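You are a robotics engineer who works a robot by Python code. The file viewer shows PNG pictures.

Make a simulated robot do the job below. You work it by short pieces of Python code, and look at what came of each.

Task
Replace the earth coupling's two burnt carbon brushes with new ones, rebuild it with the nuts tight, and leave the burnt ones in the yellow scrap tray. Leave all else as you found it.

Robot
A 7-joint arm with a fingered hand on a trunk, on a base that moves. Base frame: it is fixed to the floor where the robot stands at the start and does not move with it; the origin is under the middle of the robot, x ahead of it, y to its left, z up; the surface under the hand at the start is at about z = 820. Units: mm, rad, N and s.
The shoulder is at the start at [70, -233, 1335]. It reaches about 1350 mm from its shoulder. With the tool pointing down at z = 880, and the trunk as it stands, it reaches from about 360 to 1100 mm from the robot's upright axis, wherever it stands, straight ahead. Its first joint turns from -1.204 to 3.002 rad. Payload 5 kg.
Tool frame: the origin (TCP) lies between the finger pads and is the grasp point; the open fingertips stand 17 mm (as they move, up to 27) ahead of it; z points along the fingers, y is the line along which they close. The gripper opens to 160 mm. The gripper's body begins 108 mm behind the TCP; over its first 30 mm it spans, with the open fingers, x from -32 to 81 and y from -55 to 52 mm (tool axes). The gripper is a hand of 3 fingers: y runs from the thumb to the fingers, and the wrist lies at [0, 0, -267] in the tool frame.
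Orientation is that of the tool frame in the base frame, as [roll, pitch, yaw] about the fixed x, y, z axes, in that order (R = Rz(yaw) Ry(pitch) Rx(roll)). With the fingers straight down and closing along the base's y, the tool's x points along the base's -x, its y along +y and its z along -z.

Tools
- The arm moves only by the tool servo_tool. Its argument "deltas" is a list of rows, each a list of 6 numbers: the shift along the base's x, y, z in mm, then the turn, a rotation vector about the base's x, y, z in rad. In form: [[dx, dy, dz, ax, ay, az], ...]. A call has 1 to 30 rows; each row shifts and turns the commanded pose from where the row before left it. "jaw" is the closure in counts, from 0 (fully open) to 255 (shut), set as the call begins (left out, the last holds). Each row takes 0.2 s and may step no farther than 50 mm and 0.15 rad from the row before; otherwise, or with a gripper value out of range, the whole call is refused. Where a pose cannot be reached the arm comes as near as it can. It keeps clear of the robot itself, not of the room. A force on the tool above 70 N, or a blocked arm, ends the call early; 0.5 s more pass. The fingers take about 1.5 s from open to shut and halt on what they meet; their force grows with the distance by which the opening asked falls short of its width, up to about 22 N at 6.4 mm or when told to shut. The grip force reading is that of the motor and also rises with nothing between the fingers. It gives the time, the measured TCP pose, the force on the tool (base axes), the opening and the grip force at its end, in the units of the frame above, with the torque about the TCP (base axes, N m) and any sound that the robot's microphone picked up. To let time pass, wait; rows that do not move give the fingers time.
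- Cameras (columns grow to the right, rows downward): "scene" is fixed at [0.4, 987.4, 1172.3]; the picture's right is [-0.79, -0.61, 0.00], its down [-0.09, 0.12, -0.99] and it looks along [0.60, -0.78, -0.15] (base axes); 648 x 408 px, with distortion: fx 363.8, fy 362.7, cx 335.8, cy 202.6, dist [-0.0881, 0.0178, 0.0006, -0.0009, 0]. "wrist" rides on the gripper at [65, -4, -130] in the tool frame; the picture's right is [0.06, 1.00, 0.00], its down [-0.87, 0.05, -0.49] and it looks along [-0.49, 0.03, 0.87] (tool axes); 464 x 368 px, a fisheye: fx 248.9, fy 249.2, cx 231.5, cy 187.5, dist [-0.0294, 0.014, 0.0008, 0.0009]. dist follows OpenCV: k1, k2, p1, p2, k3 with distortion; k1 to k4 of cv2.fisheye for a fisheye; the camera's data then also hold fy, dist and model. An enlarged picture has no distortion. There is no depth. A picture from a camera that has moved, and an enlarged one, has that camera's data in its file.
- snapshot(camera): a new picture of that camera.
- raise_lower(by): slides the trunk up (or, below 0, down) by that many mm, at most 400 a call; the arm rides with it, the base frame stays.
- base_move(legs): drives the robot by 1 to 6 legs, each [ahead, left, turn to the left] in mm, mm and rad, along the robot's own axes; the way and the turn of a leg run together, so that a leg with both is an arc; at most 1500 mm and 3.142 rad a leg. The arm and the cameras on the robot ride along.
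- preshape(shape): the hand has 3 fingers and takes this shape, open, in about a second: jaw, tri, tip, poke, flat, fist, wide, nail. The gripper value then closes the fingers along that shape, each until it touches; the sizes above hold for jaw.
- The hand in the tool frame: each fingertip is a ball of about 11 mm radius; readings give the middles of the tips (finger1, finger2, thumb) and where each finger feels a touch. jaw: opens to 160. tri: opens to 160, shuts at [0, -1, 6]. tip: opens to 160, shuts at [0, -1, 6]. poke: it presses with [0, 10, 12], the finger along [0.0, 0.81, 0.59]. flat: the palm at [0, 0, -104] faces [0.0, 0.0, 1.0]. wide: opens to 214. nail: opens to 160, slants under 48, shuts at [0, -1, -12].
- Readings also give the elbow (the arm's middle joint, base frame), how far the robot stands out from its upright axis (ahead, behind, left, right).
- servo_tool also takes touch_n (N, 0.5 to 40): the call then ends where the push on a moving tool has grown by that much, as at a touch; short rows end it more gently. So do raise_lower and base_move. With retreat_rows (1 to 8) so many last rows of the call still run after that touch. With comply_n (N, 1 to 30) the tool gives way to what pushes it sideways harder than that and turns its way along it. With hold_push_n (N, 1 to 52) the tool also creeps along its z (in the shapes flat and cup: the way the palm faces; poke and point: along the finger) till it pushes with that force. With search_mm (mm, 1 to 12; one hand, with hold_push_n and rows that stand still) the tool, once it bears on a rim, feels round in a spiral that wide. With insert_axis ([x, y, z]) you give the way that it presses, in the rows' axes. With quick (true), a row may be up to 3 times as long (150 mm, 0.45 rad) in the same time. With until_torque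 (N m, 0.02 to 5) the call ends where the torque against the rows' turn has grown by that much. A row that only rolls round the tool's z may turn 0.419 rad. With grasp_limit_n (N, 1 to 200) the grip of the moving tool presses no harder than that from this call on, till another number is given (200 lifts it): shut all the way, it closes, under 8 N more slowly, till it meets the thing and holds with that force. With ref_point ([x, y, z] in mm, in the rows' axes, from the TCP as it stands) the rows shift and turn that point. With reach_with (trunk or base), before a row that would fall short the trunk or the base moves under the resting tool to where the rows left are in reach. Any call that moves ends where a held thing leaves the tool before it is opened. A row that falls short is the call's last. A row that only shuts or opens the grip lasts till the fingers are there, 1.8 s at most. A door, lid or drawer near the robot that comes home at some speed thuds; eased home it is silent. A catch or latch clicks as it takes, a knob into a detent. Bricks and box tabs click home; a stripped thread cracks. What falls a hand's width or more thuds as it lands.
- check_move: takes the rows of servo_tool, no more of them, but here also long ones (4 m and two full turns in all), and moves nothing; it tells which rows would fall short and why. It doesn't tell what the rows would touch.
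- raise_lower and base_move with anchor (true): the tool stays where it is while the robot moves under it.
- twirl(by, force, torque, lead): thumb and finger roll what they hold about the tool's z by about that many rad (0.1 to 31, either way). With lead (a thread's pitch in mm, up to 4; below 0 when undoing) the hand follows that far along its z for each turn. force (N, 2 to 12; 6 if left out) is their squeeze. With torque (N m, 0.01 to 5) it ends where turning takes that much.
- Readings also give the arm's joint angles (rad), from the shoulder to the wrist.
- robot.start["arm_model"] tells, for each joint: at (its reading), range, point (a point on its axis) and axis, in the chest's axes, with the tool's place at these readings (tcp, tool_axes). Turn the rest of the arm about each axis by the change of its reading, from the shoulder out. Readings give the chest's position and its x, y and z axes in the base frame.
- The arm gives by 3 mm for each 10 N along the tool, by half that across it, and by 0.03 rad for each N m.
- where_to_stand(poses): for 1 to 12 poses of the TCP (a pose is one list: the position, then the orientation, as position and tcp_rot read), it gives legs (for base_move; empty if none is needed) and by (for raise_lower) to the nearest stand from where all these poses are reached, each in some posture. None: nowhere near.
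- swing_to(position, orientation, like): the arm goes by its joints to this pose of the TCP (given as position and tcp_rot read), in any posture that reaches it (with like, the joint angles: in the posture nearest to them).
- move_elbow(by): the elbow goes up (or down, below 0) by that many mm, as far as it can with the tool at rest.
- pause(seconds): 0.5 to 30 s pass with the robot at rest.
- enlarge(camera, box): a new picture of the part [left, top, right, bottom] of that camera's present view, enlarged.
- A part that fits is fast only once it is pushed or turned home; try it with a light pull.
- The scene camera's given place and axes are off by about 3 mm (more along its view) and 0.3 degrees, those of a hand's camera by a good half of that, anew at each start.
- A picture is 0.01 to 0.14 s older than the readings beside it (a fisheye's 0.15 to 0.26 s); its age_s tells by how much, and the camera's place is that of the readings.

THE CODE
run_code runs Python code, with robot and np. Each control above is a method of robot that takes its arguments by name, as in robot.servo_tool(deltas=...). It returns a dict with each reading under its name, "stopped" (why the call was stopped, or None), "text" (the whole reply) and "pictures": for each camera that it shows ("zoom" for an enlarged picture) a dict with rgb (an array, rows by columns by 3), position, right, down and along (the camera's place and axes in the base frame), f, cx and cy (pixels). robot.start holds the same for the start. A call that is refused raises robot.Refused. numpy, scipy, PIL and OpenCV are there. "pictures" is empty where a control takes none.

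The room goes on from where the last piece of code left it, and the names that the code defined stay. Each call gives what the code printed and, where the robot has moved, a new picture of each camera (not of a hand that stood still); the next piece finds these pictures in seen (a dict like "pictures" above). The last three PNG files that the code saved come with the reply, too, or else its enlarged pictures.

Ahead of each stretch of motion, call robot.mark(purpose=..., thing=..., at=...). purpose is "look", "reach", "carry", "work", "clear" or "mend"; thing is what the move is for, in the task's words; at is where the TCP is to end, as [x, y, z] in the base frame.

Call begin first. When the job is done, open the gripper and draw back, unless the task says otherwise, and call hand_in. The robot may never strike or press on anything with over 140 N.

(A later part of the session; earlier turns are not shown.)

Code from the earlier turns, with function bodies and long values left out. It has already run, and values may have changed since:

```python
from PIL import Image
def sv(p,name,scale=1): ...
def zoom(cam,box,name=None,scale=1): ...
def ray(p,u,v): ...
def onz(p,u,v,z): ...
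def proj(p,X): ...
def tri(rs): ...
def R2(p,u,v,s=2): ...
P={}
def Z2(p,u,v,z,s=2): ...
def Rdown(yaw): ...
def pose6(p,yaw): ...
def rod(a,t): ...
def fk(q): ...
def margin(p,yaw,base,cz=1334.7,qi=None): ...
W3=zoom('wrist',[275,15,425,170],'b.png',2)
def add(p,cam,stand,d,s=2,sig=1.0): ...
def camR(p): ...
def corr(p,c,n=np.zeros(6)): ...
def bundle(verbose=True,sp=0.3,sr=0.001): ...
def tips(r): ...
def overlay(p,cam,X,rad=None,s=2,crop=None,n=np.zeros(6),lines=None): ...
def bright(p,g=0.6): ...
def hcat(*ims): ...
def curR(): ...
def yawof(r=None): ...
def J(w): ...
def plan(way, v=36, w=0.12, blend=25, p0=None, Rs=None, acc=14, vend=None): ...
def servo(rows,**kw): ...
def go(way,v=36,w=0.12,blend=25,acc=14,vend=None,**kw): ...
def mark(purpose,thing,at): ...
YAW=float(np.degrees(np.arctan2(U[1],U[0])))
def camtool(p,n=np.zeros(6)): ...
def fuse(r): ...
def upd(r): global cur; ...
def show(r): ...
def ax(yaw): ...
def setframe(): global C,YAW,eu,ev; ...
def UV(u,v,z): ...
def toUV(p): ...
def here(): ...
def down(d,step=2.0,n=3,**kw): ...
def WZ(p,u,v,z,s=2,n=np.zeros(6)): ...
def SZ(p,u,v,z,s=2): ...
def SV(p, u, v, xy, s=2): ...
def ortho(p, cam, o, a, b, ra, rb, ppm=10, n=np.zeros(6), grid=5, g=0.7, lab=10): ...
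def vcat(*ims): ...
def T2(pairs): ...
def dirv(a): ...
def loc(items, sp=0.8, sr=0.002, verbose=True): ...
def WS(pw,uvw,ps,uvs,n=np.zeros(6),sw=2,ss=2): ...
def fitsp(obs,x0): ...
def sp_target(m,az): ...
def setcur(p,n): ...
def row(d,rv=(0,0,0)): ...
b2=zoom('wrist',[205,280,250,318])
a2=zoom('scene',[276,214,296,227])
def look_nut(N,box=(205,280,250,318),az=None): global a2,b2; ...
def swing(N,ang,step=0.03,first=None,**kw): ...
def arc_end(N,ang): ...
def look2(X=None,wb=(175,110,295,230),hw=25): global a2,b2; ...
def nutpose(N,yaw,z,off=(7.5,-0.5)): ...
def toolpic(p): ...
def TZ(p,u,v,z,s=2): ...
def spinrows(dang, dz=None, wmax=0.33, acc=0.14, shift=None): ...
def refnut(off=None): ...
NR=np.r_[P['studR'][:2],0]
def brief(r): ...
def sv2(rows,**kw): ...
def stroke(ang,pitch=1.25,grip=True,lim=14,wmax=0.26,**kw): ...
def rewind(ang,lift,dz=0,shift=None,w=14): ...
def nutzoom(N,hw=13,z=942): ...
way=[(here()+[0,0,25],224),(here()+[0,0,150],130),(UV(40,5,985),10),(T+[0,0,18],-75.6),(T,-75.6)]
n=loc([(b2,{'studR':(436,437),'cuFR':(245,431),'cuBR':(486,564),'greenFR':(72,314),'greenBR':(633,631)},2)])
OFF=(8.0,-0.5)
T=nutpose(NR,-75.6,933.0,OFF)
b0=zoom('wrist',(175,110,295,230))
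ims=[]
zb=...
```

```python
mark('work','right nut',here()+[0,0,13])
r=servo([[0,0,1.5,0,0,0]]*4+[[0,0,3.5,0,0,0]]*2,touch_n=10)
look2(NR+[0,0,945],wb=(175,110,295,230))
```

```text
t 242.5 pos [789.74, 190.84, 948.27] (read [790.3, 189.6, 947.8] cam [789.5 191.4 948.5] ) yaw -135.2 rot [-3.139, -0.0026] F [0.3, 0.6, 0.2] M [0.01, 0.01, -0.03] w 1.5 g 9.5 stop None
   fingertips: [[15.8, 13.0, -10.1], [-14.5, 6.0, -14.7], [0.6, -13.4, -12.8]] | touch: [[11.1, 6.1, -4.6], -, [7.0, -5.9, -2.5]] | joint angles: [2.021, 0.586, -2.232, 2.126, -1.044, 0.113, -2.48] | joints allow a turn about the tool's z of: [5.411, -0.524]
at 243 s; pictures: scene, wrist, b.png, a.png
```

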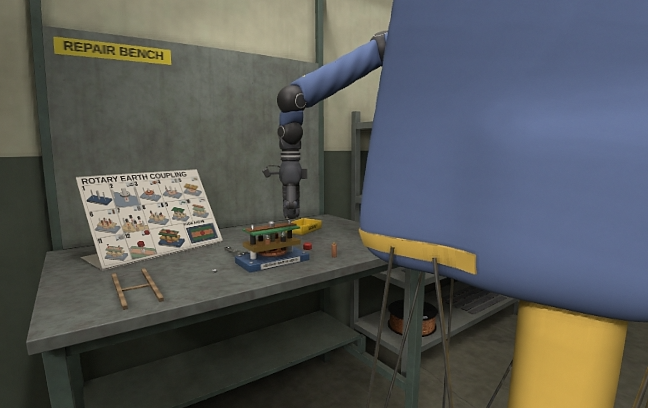

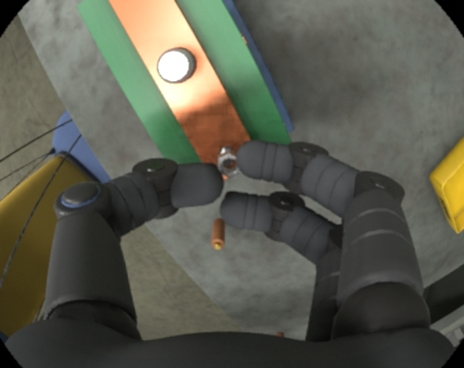

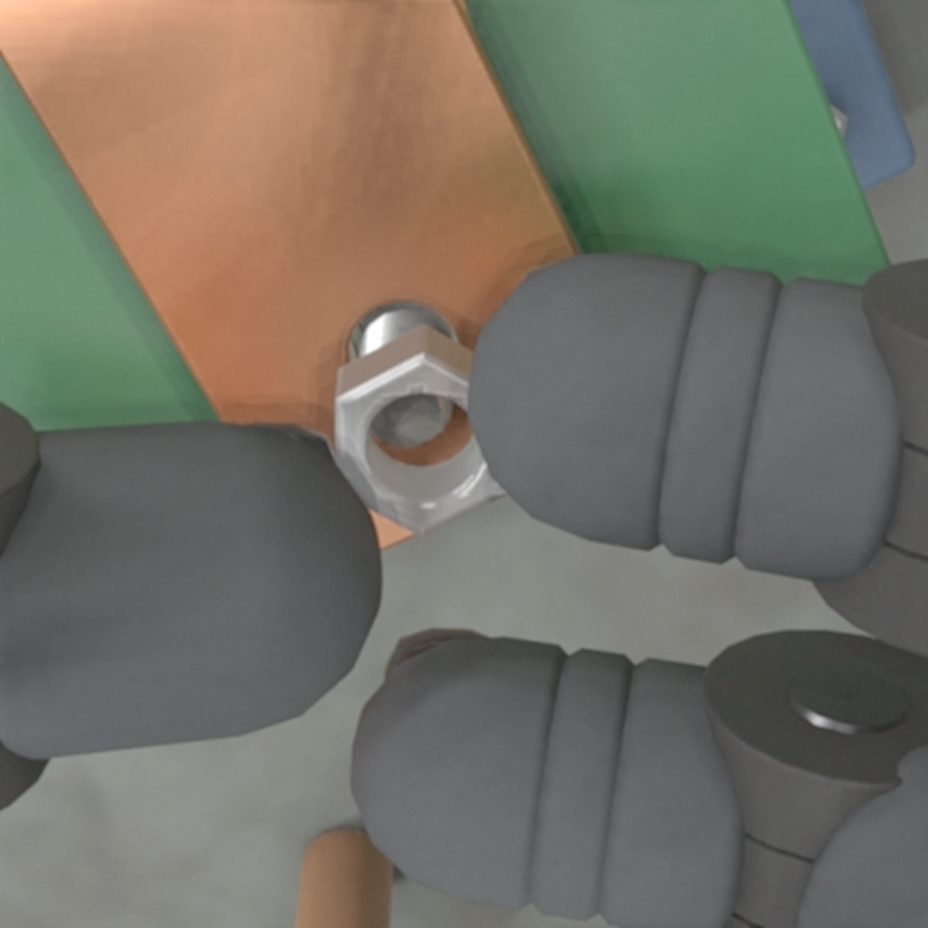

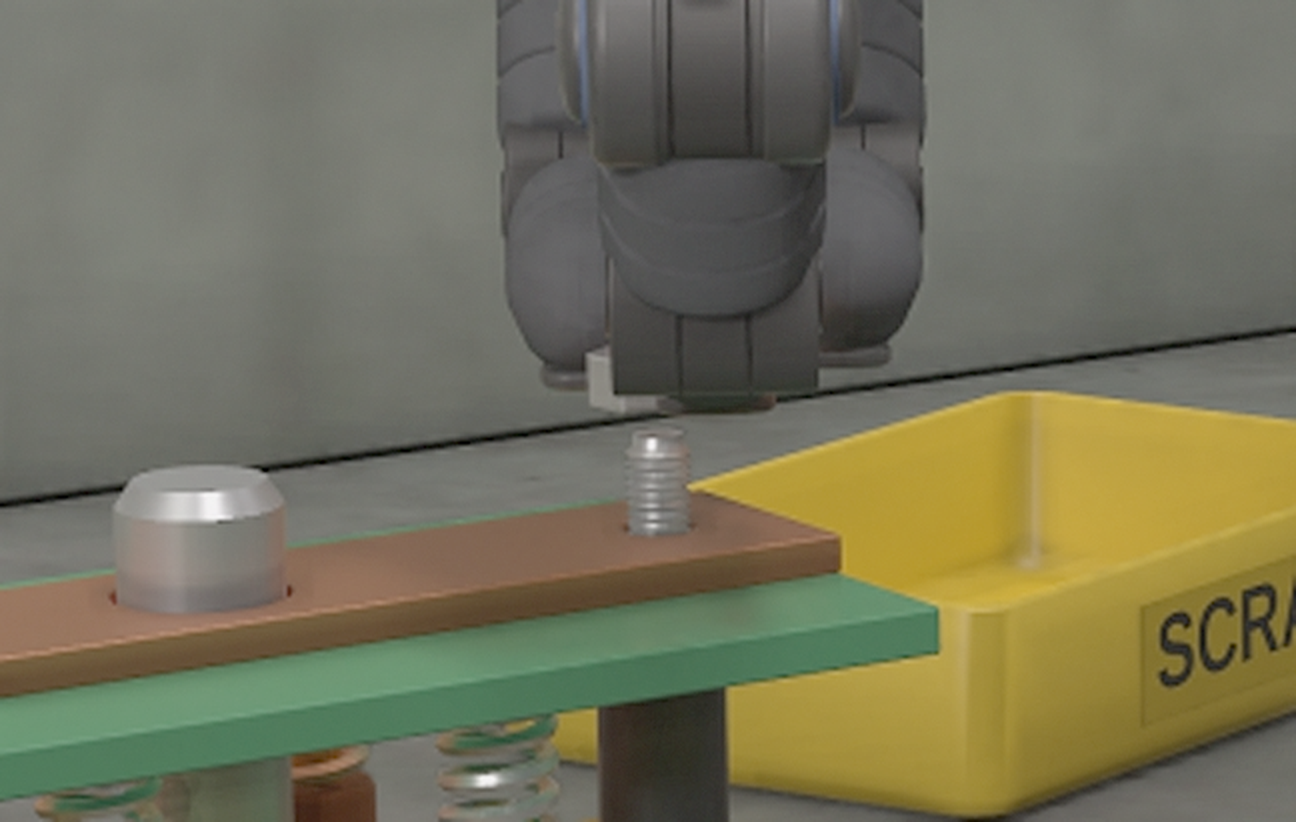

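```python
NRP=UV(178,-70,0)
T=nutpose(NRP,224.4,826,OFF)
mark('carry','right nut',T-[0,0,6])
r=go([(here()+10*eu+[0,0,22],224.4),(T+[0,0,140],224.4),(T,224.4)],v=30,acc=8,vend=7,blend=60)
r=down(10,1.3,2.5)
NRPOSE=(here(),yawof())
mark('clear','right nut',here()+[0,0,30])
r=servo([[0]*6],jaw=J(16))
look2(wb=(175,110,295,230))
```

```text
t 246.1 pos [783.55, 441.2, 826.65] (read [784.6, 439.2, 827.2] cam [783.1 442.1 826.4] ) yaw -135.8 rot [3.1392, 0.0001] F [0.2, -0.1, 0.8] M [0.02, 0.03, -0.02] w 0.8 g 9.4 stop None
   fingertips: [[15.8, 13.0, -10.1], [-15.0, 4.3, -13.6], [0.6, -13.4, -12.8]] | touch: [[10.0, 5.1, -3.9], -, [7.1, -6.6, -1.7]] | joint angles: [1.782, 0.122, -2.155, 1.876, -0.986, 0.035, -2.213] | joints allow a turn about the tool's z of: [5.236, -0.873]
t 248.2 pos [785.35, 441.29, 820.64] (read [786.5, 441.0, 821.1] cam [784.9 441.4 820.4] ) yaw -135.8 rot [3.1381, -0.0018] F [0.1, 0.0, 0.6] M [0.01, -0.01, -0.06] w 0.9 g 8.4 stop stopped in row 8: the force on the tool changed by as much as was asked; the commanded pose now lies on the row's line, as far along as the tool got
   fingertips: [[15.8, 13.0, -10.1], [-15.0, 4.3, -13.6], [0.6, -13.4, -12.8]] | touch: [[9.4, 6.1, -4.6], -, [6.3, -6.7, -2.1]] | joint angles: [1.773, 0.122, -2.161, 1.871, -0.981, 0.028, -2.218] | joints allow a turn about the tool's z of: [5.236, -0.873] | stopped in row 8: the force on the tool changed by as much as was asked; the commanded pose now lies on the row's line, as far along as the tool got
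t 249.5 pos [784.36, 440.07, 819.95] (read [784.3, 439.4, 820.3] cam [784.4 440.4 819.8] ) yaw -135.7 rot [3.1377, -0.0013] F [-0.1, 0.8, -0.6] M [0.01, -0.03, -0.03] w 15.0 g 0.0 stop None
   mean force: [0.03, -0.15, 0.66] | fingertips: [[15.0, 18.2, -11.2], [-14.7, 17.9, -12.2], [0.1, -20.1, -12.9]] | joint angles: [1.773, 0.122, -2.159, 1.873, -0.983, 0.028, -2.217] | joints allow a turn about the tool's z of: [5.236, -0.873]
at 249 s; pictures: scene, wrist, b.png, a.png
```

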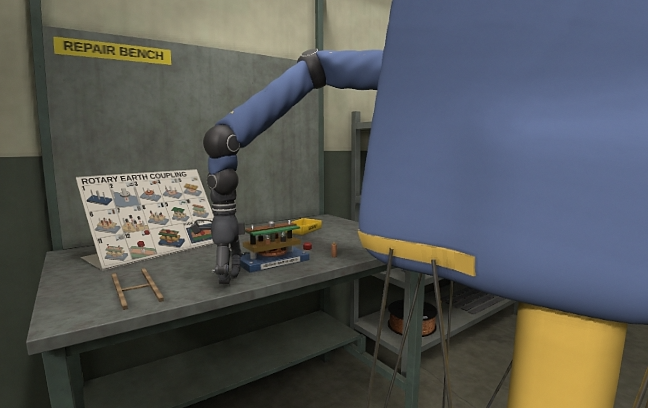

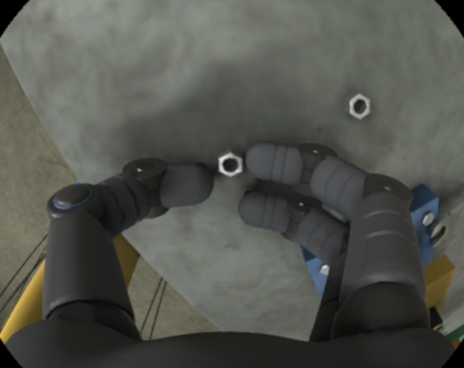

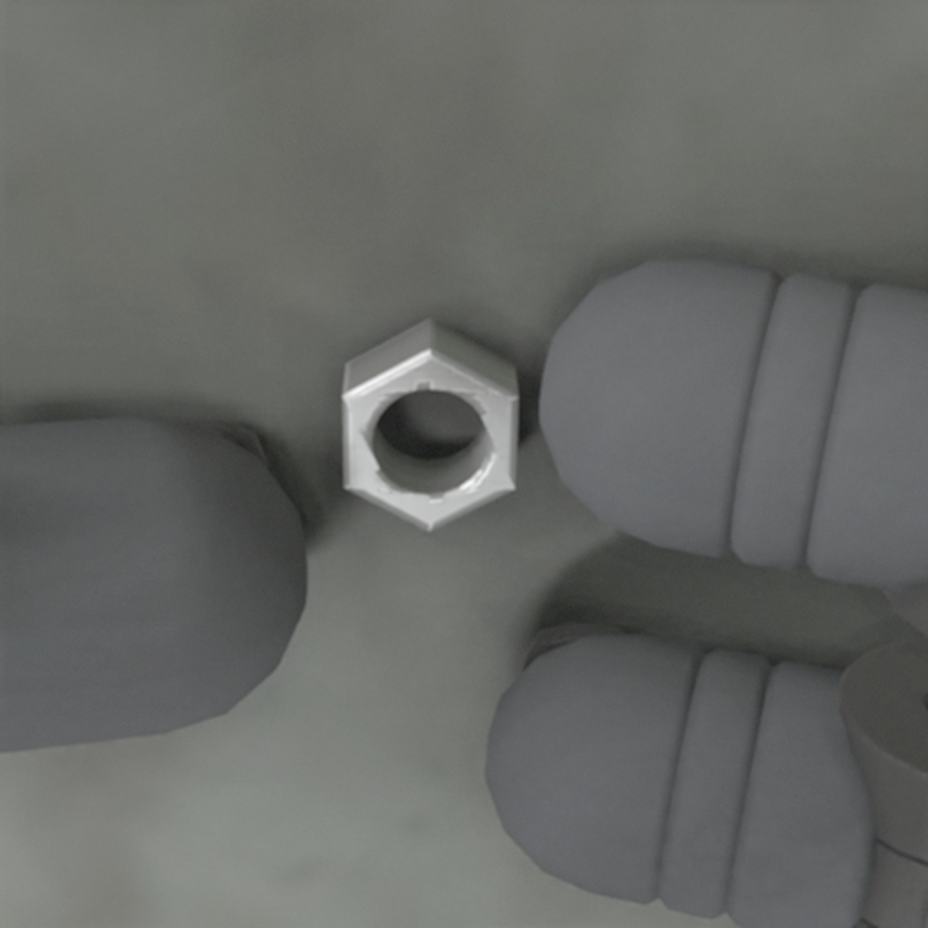

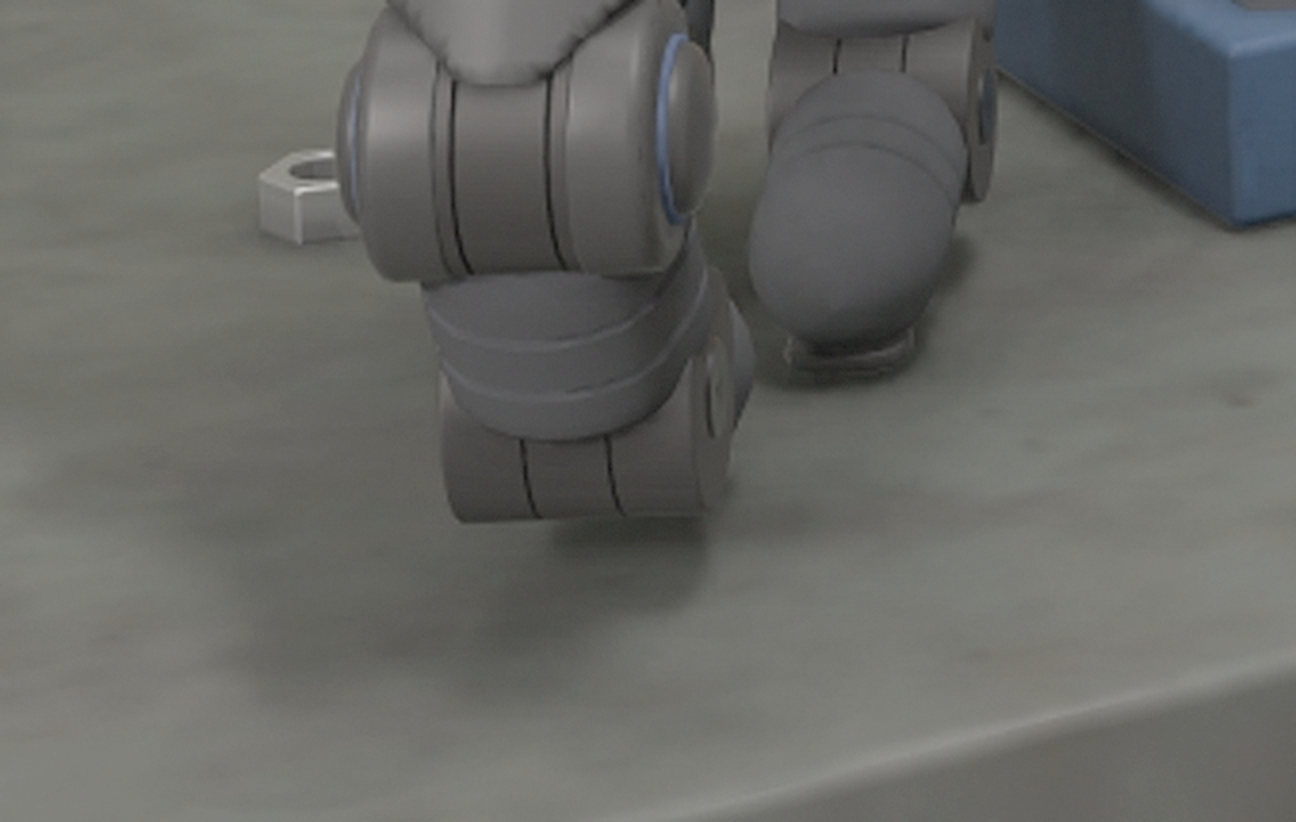

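```python
WNR=b2
T=UV(0,0,975)
mark('reach','green plate',UV(0,0,932.5))
r=go([(here()+[0,0,25],224.4)],v=15,acc=10,vend=15) if False else None
way=[(here()+[0,0,30],224.4),(here()+[0,0,165],170),(UV(30,-10,990),90),(T,YAW)]
rows=plan(way,v=36,w=0.25,blend=45,acc=12,vend=9)
r=servo(rows[:3],quick=True)
r=servo(rows[3:],quick=True,jaw=J(98),grasp_limit_n=200)
look2(UV(0,0,940),wb=(110,15,370,275),hw=45)
```

```text
t 250.5 pos [785.27, 439.92, 891.57] (read [786.5, 439.8, 891.3] cam [784.7 440.  891.7] ) yaw -152.0 rot [-3.14, -0.0028] F [0.0, -0.3, -0.3] M [0.0, 0.01, -0.02] w 15.0 g 0.1 stop None
   fingertips: [[15.0, 18.2, -11.2], [-14.7, 17.9, -12.2], [0.1, -20.1, -12.9]] | joint angles: [1.834, 0.166, -2.068, 1.918, -1.063, 0.093, -1.922] | joints allow a turn about the tool's z of: [4.887, -1.222]
t 253.0 pos [809.92, 256.17, 975.29] (read [811.3, 256.2, 975.8] cam [809.3 256.2 975.1] ) yaw 74.1 rot [3.1368, 0.0058] F [-0.4, -0.5, -0.6] M [0.01, 0.01, -0.03] w 96.4 g 0.1 stop None
   fingertips: [[15.0, 58.0, 6.4], [-15.1, 60.3, 6.6], [0.2, -61.0, 5.4]] | joint angles: [1.887, 0.545, -1.967, 2.051, -1.241, 0.133, 0.18] | joints allow a turn about the tool's z of: [2.793, -3.142]
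at 253 s; pictures: scene, wrist, b.png, a.png
```

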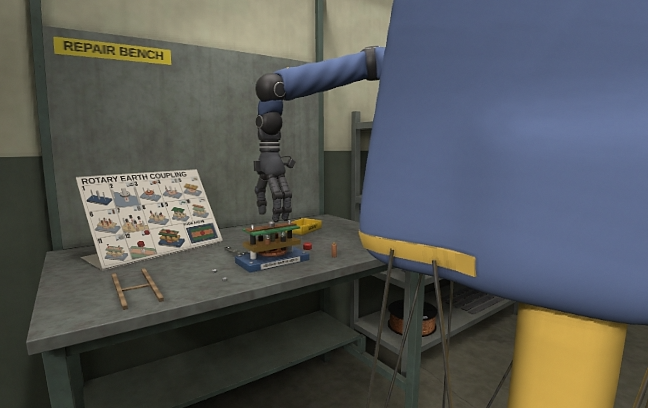

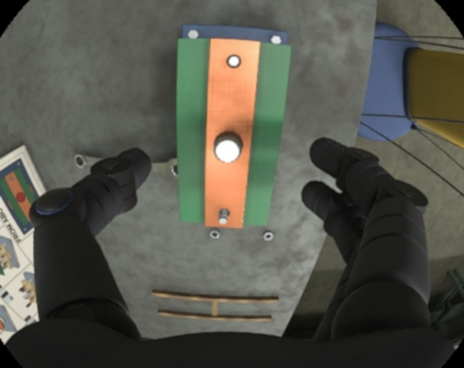

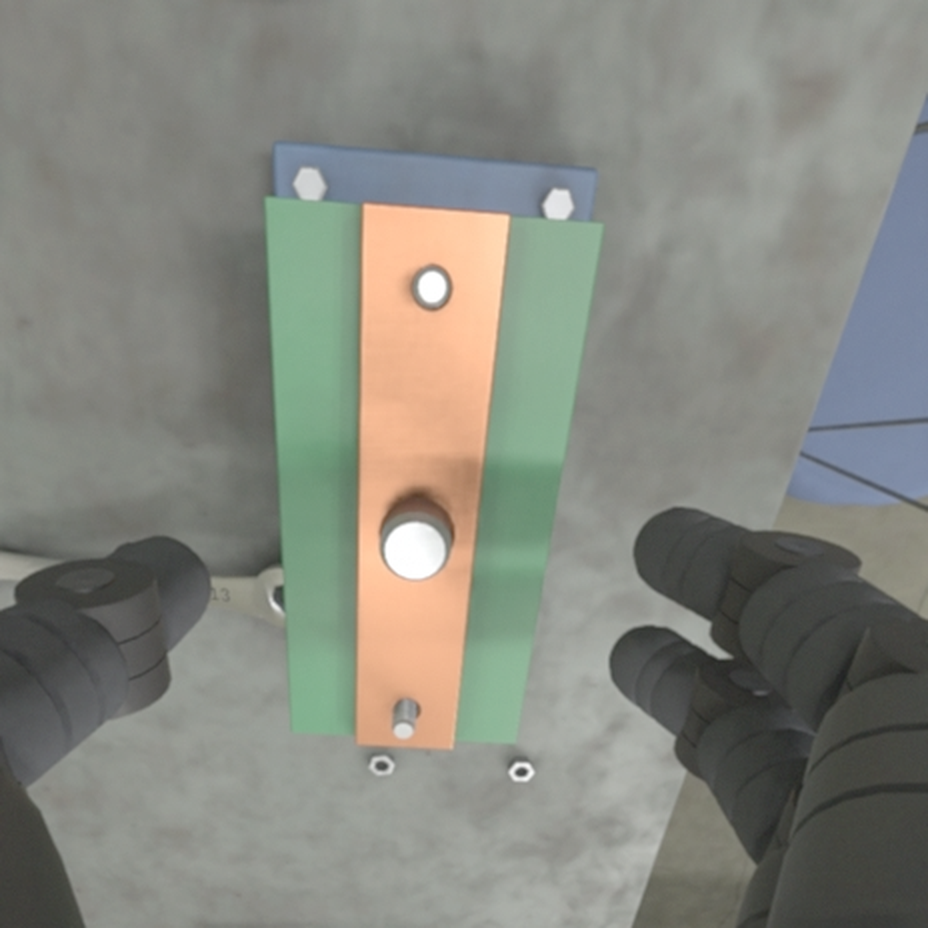

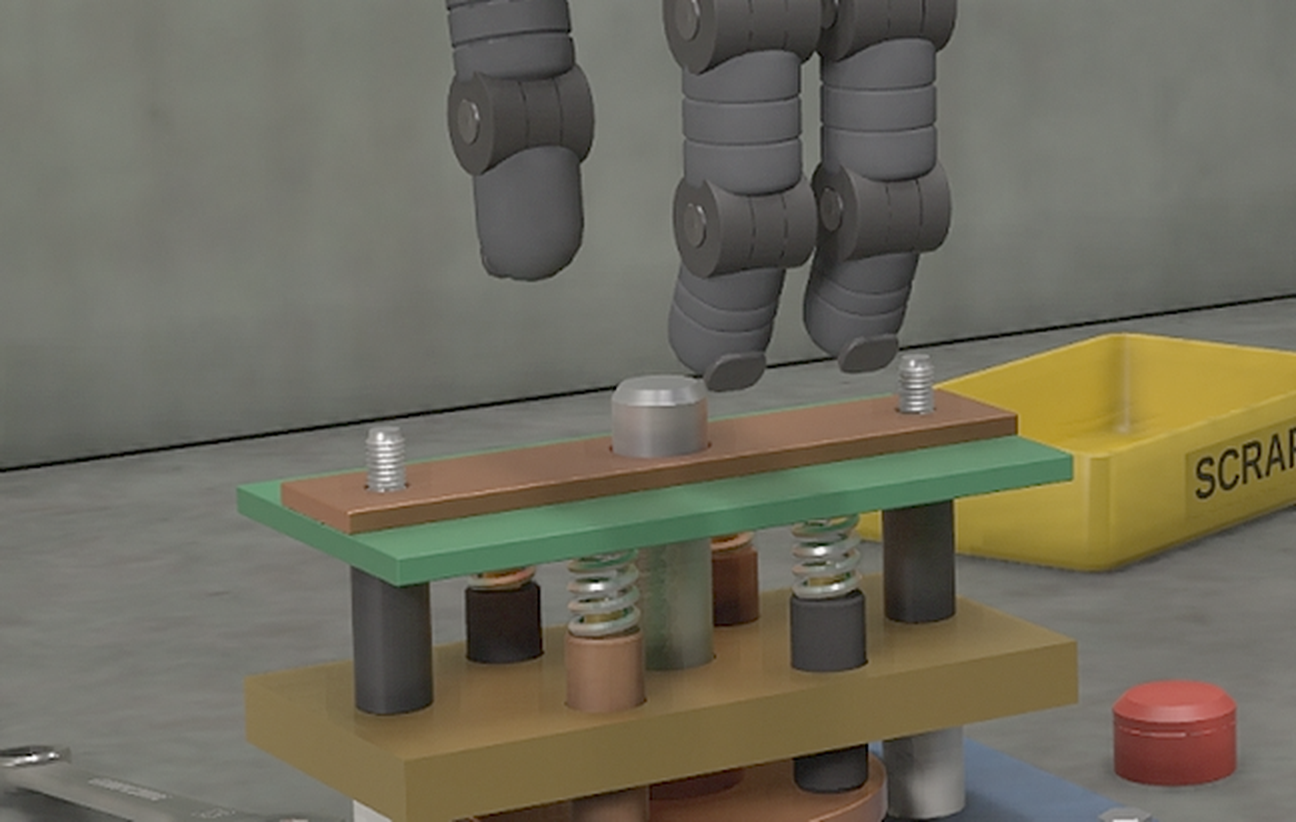

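```python
for k in ['greenFR','greenFL','greenBR','greenBL','cuFR','cuFL','cuBR','cuBL']: P[k+'u']=P[k]+[0,0,0.45]
n=loc([(b2,{'studR':(432,287),'studL':(403,729),'boltFR':(558,204),'boltBR':(310,184),'greenBRu':(266,197),'greenFRu':(603,224),'greenBLu':(292,733),'greenFLu':(516,743)},2)])
P['shaft']=WZ(b2,415,547,946,n=n);print(toUV(P['shaft']))
setcur(b2,n);ex,ey=ax(YAW)
T=UV(0,0,931.6)+0.5*ey
r=go([(T,YAW)],v=14,acc=7,vend=5)
look2(UV(0,0,925),wb=(110,15,370,275),hw=40);A1=Image.open('a.png').copy()
r=servo([[0]*6]*2,jaw=255)
look2(UV(0,0,925),wb=(110,15,370,275),hw=40);A1.save('c.png')
```

```text
loc [ 0.22  2.39  0.66  0.77 -1.27  8.87] res [-0.1  0.9  1.8  1.1 -0.5 -0.2 -0.9 -0.1 -0.6  0.3 -0.1 -0.6  0.9 -0.2
  0.3 -0.3]
[ -1.2   0.4 946. ]
t 254.5 pos [808.81, 256.15, 930.02] (read [808.9, 255.1, 930.0] cam [808.8 256.6 930. ] ) yaw 74.2 rot [-3.1387, 0.0015] F [-0.2, -0.7, 0.8] M [0.01, 0.01, 0.01] w 96.4 g 0.0 stop None
   fingertips: [[15.0, 58.0, 6.4], [-15.1, 60.3, 6.6], [0.2, -61.0, 5.4]] | joint angles: [1.813, 0.534, -1.995, 2.035, -1.213, 0.049, 0.168] | joints allow a turn about the tool's z of: [2.793, -3.316]
t 256.8 pos [808.99, 255.78, 929.68] (read [809.1, 254.7, 929.7] cam [808.9 256.2 929.7] ) yaw 74.2 rot [-3.1377, 0.0019] F [1.8, 0.9, -0.2] M [0.0, -0.06, -0.02] w 71.7 g 22.0 stop None
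   mean force: [0.6, -0.03, 0.15] | fingertips: [[14.9, 46.0, 6.0], [-14.1, 45.4, 5.4], [-0.3, -46.8, 4.1]] | touch: [[14.8, 39.4, 5.5], [-14.7, 39.9, 6.1], [0.0, -40.6, 5.4]] | joint angles: [1.813, 0.534, -1.995, 2.035, -1.213, 0.047, 0.168] | joints allow a turn about the tool's z of: [2.793, -3.316]
at 257 s; pictures: scene, wrist, b.png, a.png, c.png
```

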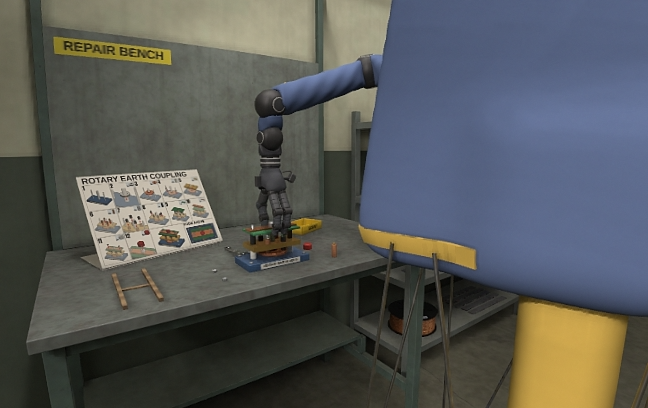

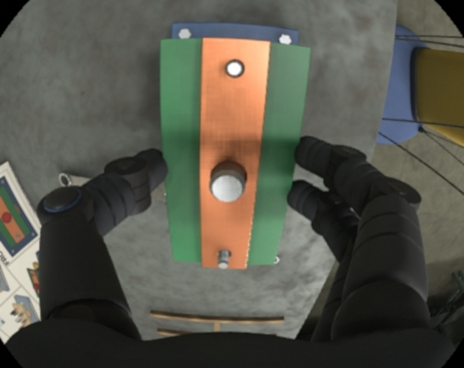

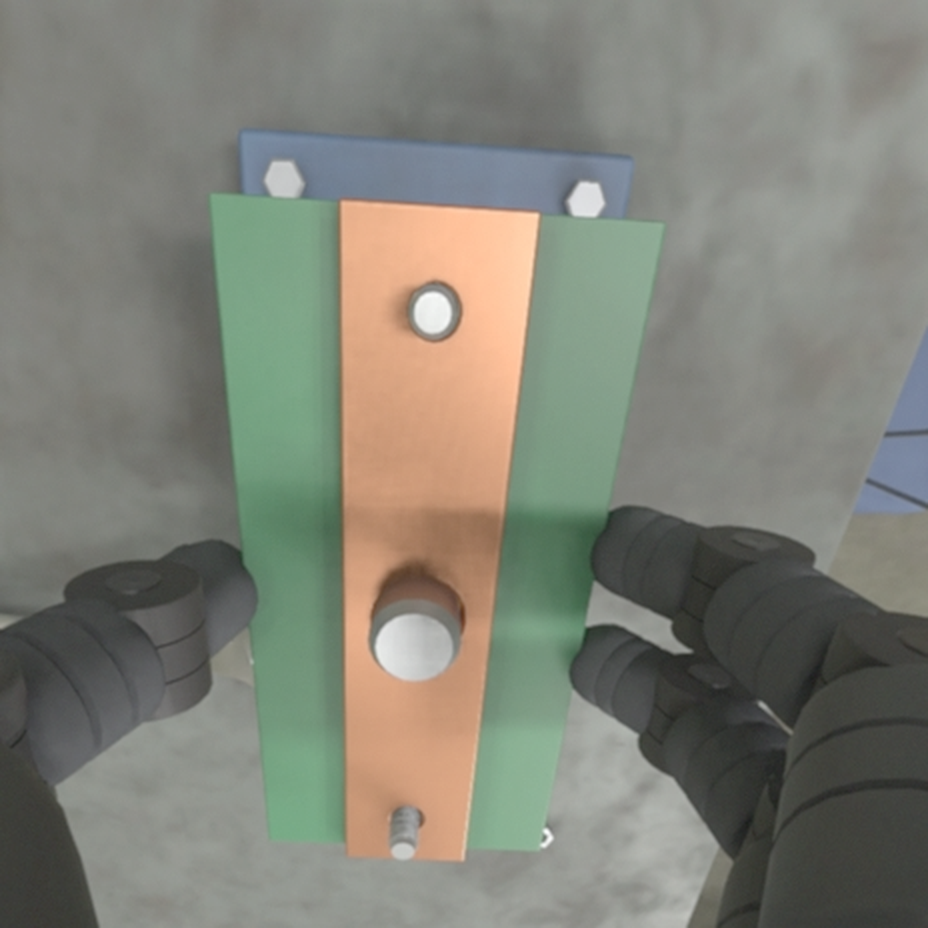

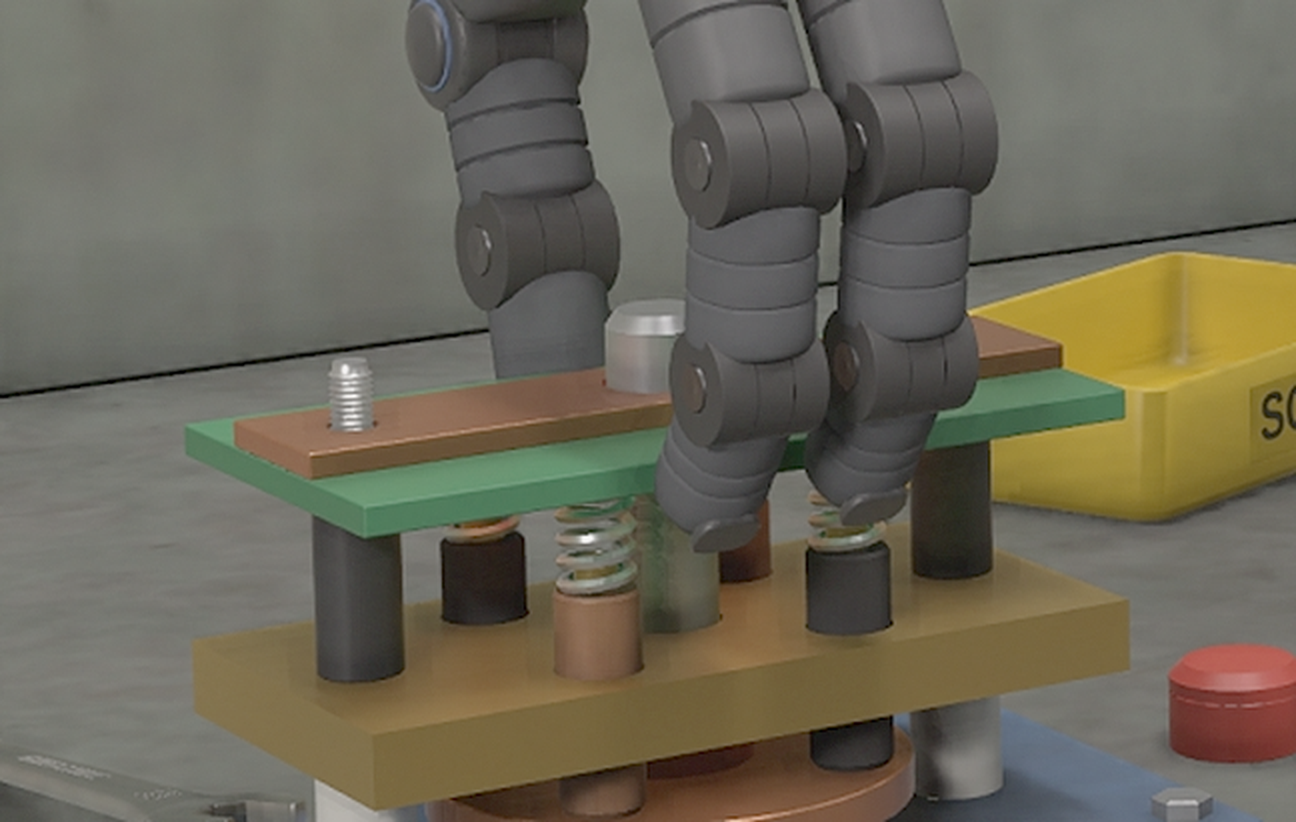

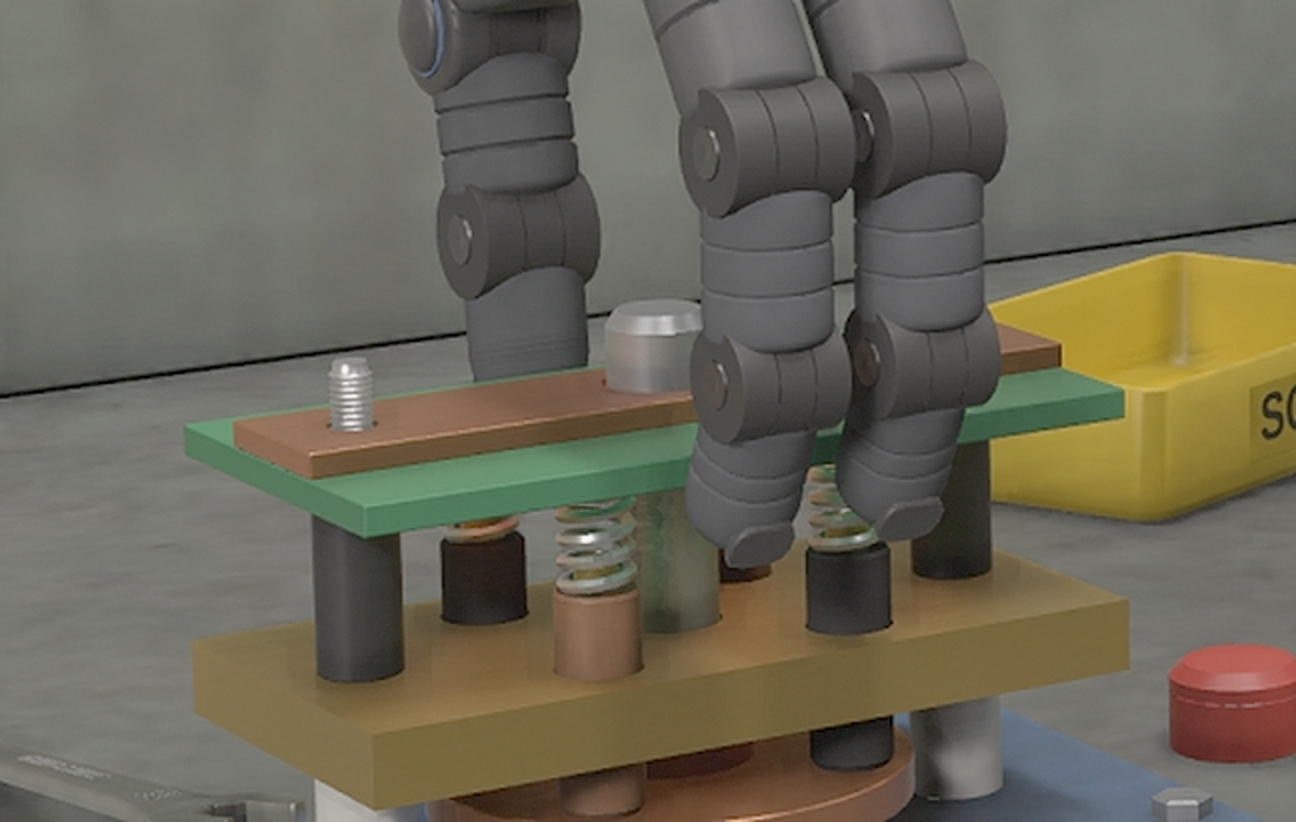

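```python
PLPOSE=(here(),curR());WPL=b2
mark('work','green plate and copper bar',here()+[0,0,34])
r=servo([[0,0,2,0,0,0],[0,0,3,0,0,0]]+[[0,0,4,0,0,0]]*7,touch_n=14)
look2(UV(0,0,935),wb=(110,15,370,275),hw=45)
```

```text
t 259.0 pos [807.86, 254.66, 965.04] (read [808.9, 254.5, 965.4] cam [807.4 254.7 964.9] ) yaw 74.3 rot [-3.1377, 0.0011] F [0.1, -0.1, -3.3] M [0.02, 0.01, -0.01] w 71.8 g 21.9 stop None
   fingertips: [[14.9, 46.0, 6.0], [-14.1, 45.4, 5.4], [-0.3, -46.8, 4.1]] | touch: [[14.6, 39.6, 6.3], [-15.7, 39.7, 5.9], [-0.8, -40.6, 6.1]] | joint angles: [1.857, 0.541, -1.976, 2.053, -1.236, 0.094, 0.178] | joints allow a turn about the tool's z of: [2.793, -3.316]
at 259 s; pictures: scene, wrist, b.png, a.png
```

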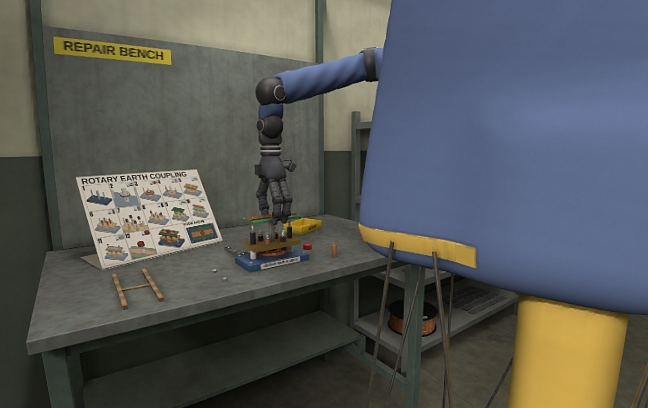

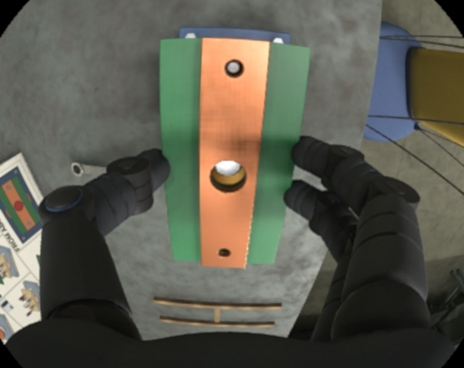

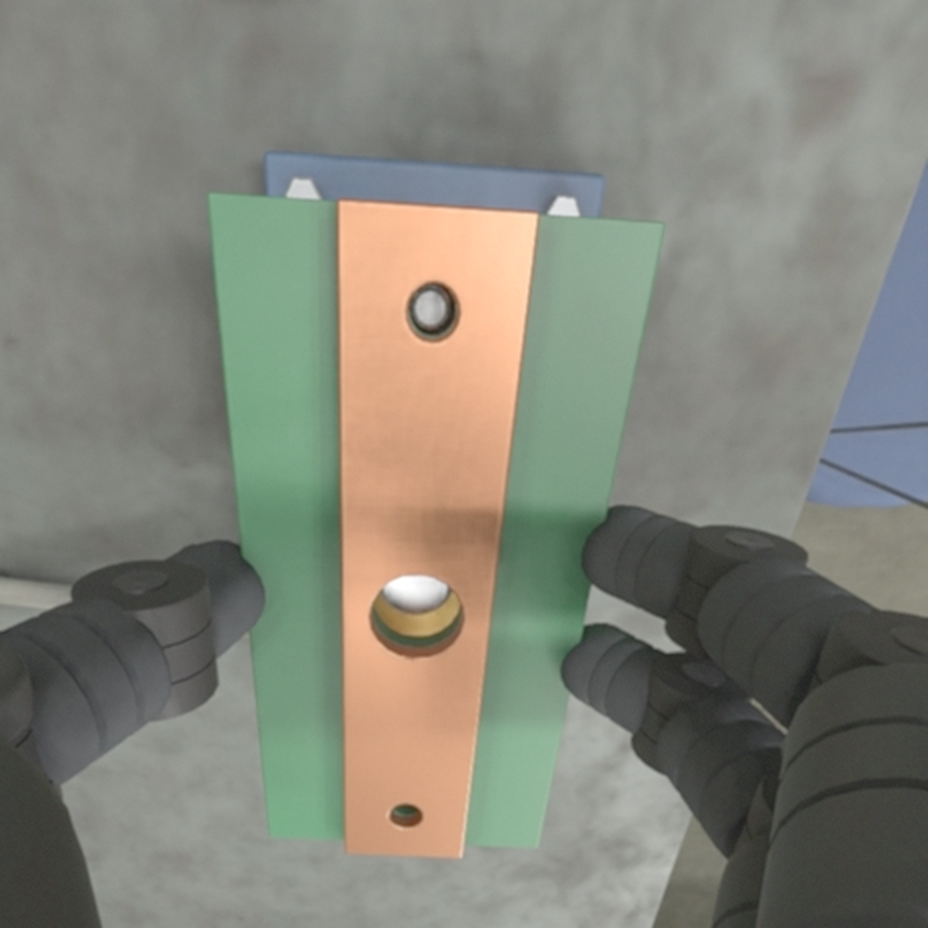

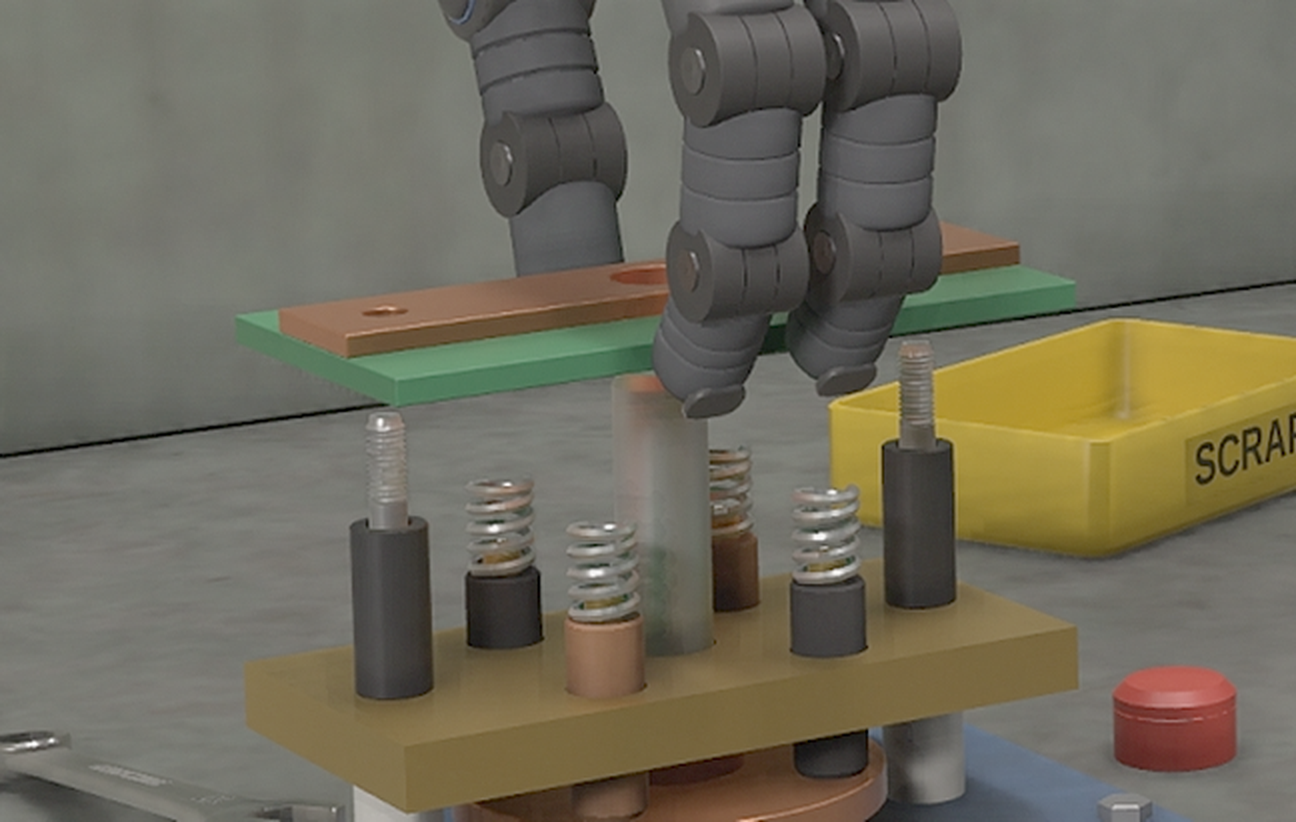

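```python
WPL2=b2;SOPEN=a2
rf=(P['rAFo']+P['rAFi']+P['rBFi']+P['rBFo'])/4;rb=(P['rABo']+P['rABi']+P['rBBi']+P['rBBo'])/4
print(toUV(rf),toUV(rb),toUV(WZ(W3,214,588,826)),toUV(WZ(W3,333,631,826)))
RK=rf+(rb-rf)/np.linalg.norm(rb-rf)*48;RK[2]=0
T=RK+[0,0,848]
mark('carry','green plate and copper bar',RK+[0,0,838])
way=[(here()+[0,0,14]+10*eu,YAW),(UV(200,-10,980),YAW),(T+[0,0,50],YAW),(T,YAW)]
rows=plan(way,v=30,acc=6,vend=6,blend=60);print(robot.check_move(deltas=rows)['text'])
r=servo(rows)
look2(RK+[0,0,840],wb=(110,15,370,275),hw=55)
```

```text
[ 385.54 -121.36  829.51] [385.7  128.53 829.5 ] [351.1   1.2 826. ] [416.14  -1.01 826.  ]
every row is in reach
fingertips at the last pose, as now bent (base frame): [[796.0, 646.0, 841.0], [804.0, 674.0, 841.0], [890.0, 635.0, 842.0]]
t 263.9 pos [843.44, 647.67, 848.44] (read [845.2, 648.2, 849.2] cam [842.7 647.4 848.1] ) yaw 74.2 rot [3.1402, -0.004] F [-1.0, -0.4, -3.0] M [-0.03, 0.0, -0.02] w 71.8 g 21.7 stop None
   fingertips: [[14.9, 46.0, 6.0], [-14.1, 45.4, 5.4], [-0.3, -46.8, 4.1]] | touch: [[15.4, 39.2, 6.0], [-14.2, 39.7, 6.3], [0.4, -40.9, 5.2]] | joint angles: [1.658, -0.178, -1.986, 1.398, -1.162, 0.154, 0.291] | joints allow a turn about the tool's z of: [2.793, -3.665]
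at 264 s; pictures: scene, wrist, b.png, a.png
```

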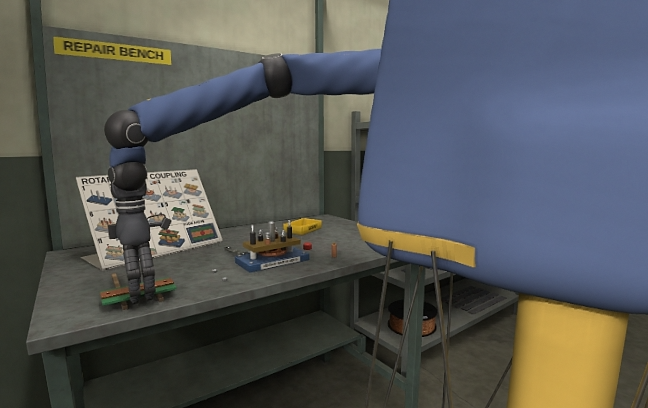

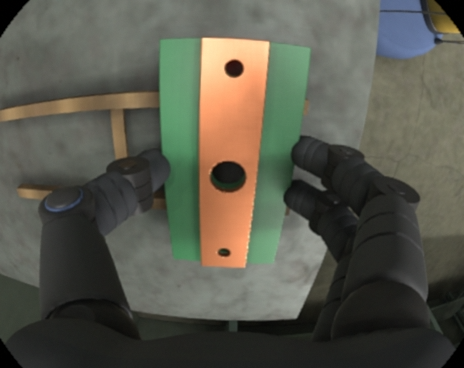

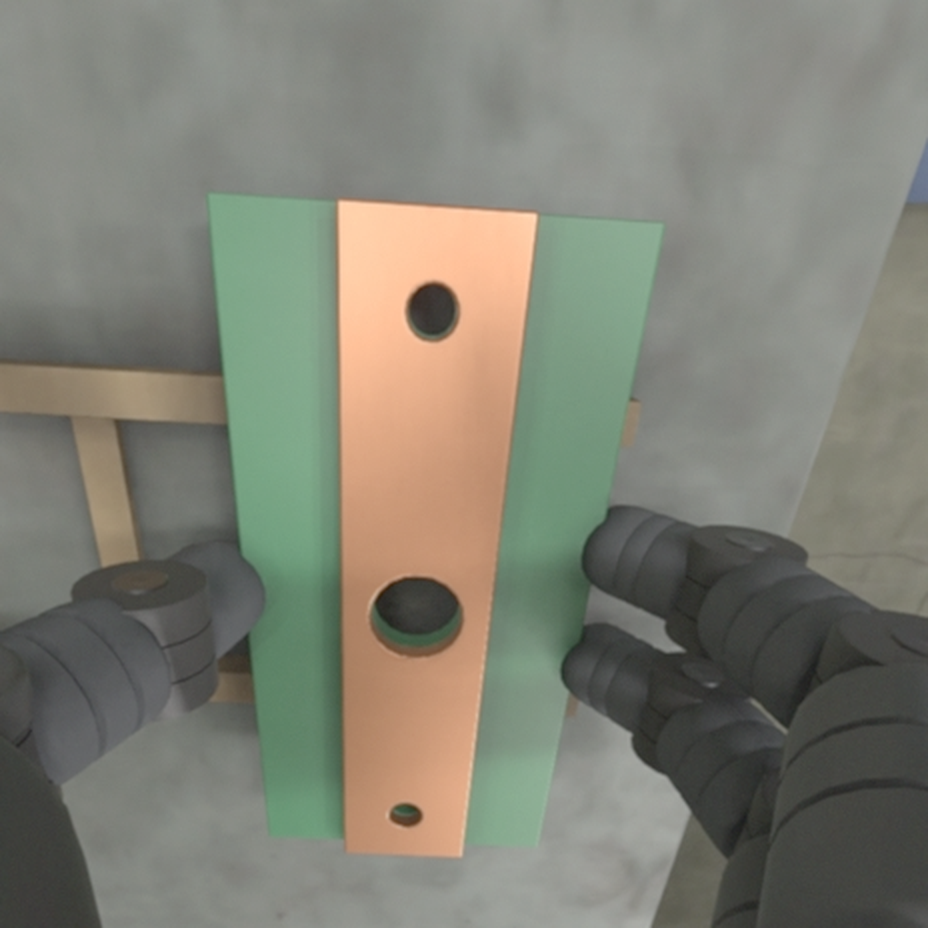

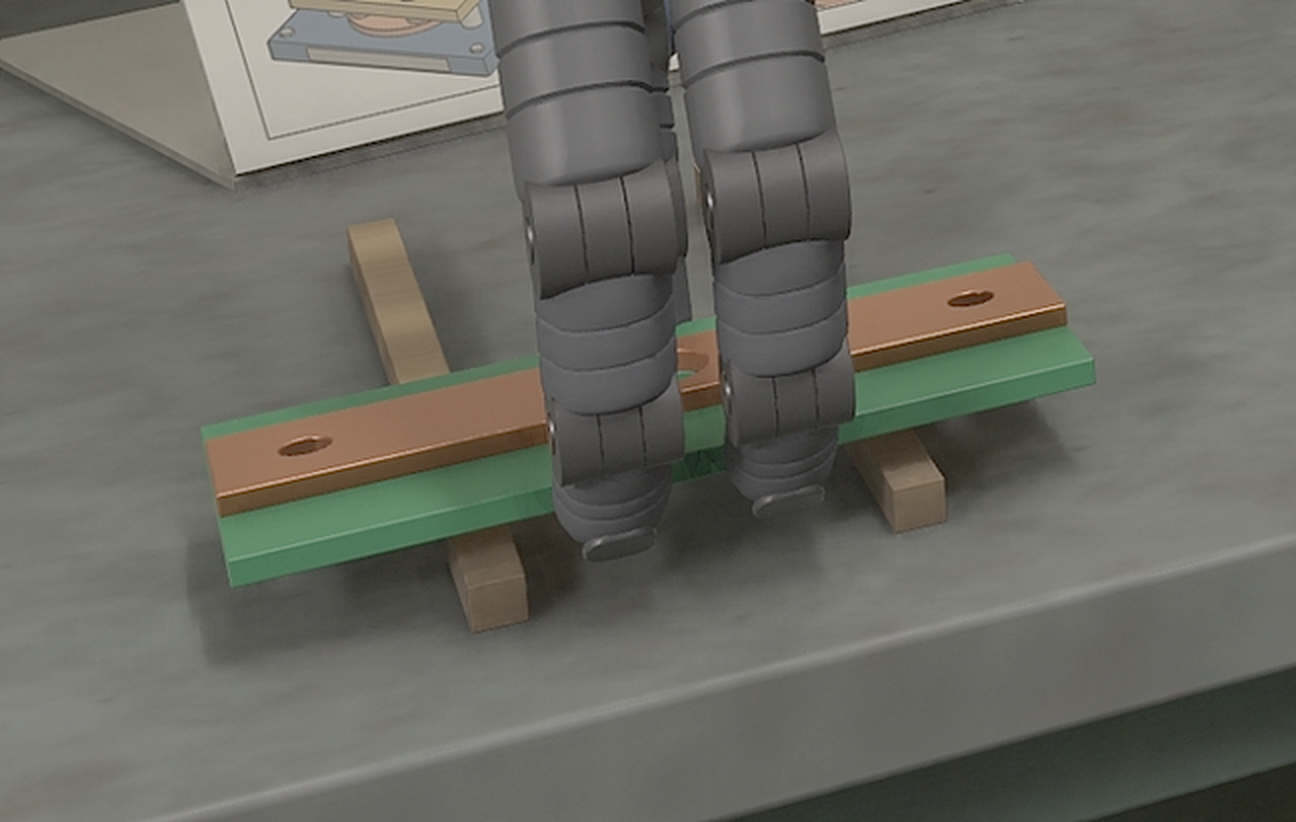

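```python
r=down(16,1.6,6)
look2(RK+[0,0,840],wb=(110,15,370,275),hw=55);Image.open('a.png').save('c.png')
RKPOSE=(here(),curR())
```

```text
t 266.1 pos [843.91, 646.78, 839.12] (read [844.4, 646.6, 840.3] cam [843.7 646.9 838.6] ) yaw 74.3 rot [3.1403, -0.0029] F [0.6, 0.0, -0.1] M [0.0, -0.04, 0.0] w 71.8 g 22.2 stop stopped in row 9: the force on the tool changed by as much as was asked; the commanded pose now lies on the row's line, as far along as the tool got
   fingertips: [[14.9, 46.0, 6.0], [-14.1, 45.4, 5.4], [-0.3, -46.8, 4.1]] | touch: [[14.7, 38.8, 5.8], [-15.2, 40.0, 5.8], [-0.7, -41.9, 4.7]] | joint angles: [1.648, -0.178, -1.991, 1.393, -1.157, 0.145, 0.288] | joints allow a turn about the tool's z of: [2.793, -3.665] | stopped in row 9: the force on the tool changed by as much as was asked; the commanded pose now lies on the row's line, as far along as the tool got
at 266 s; pictures: scene, wrist, b.png, a.png, c.png
```

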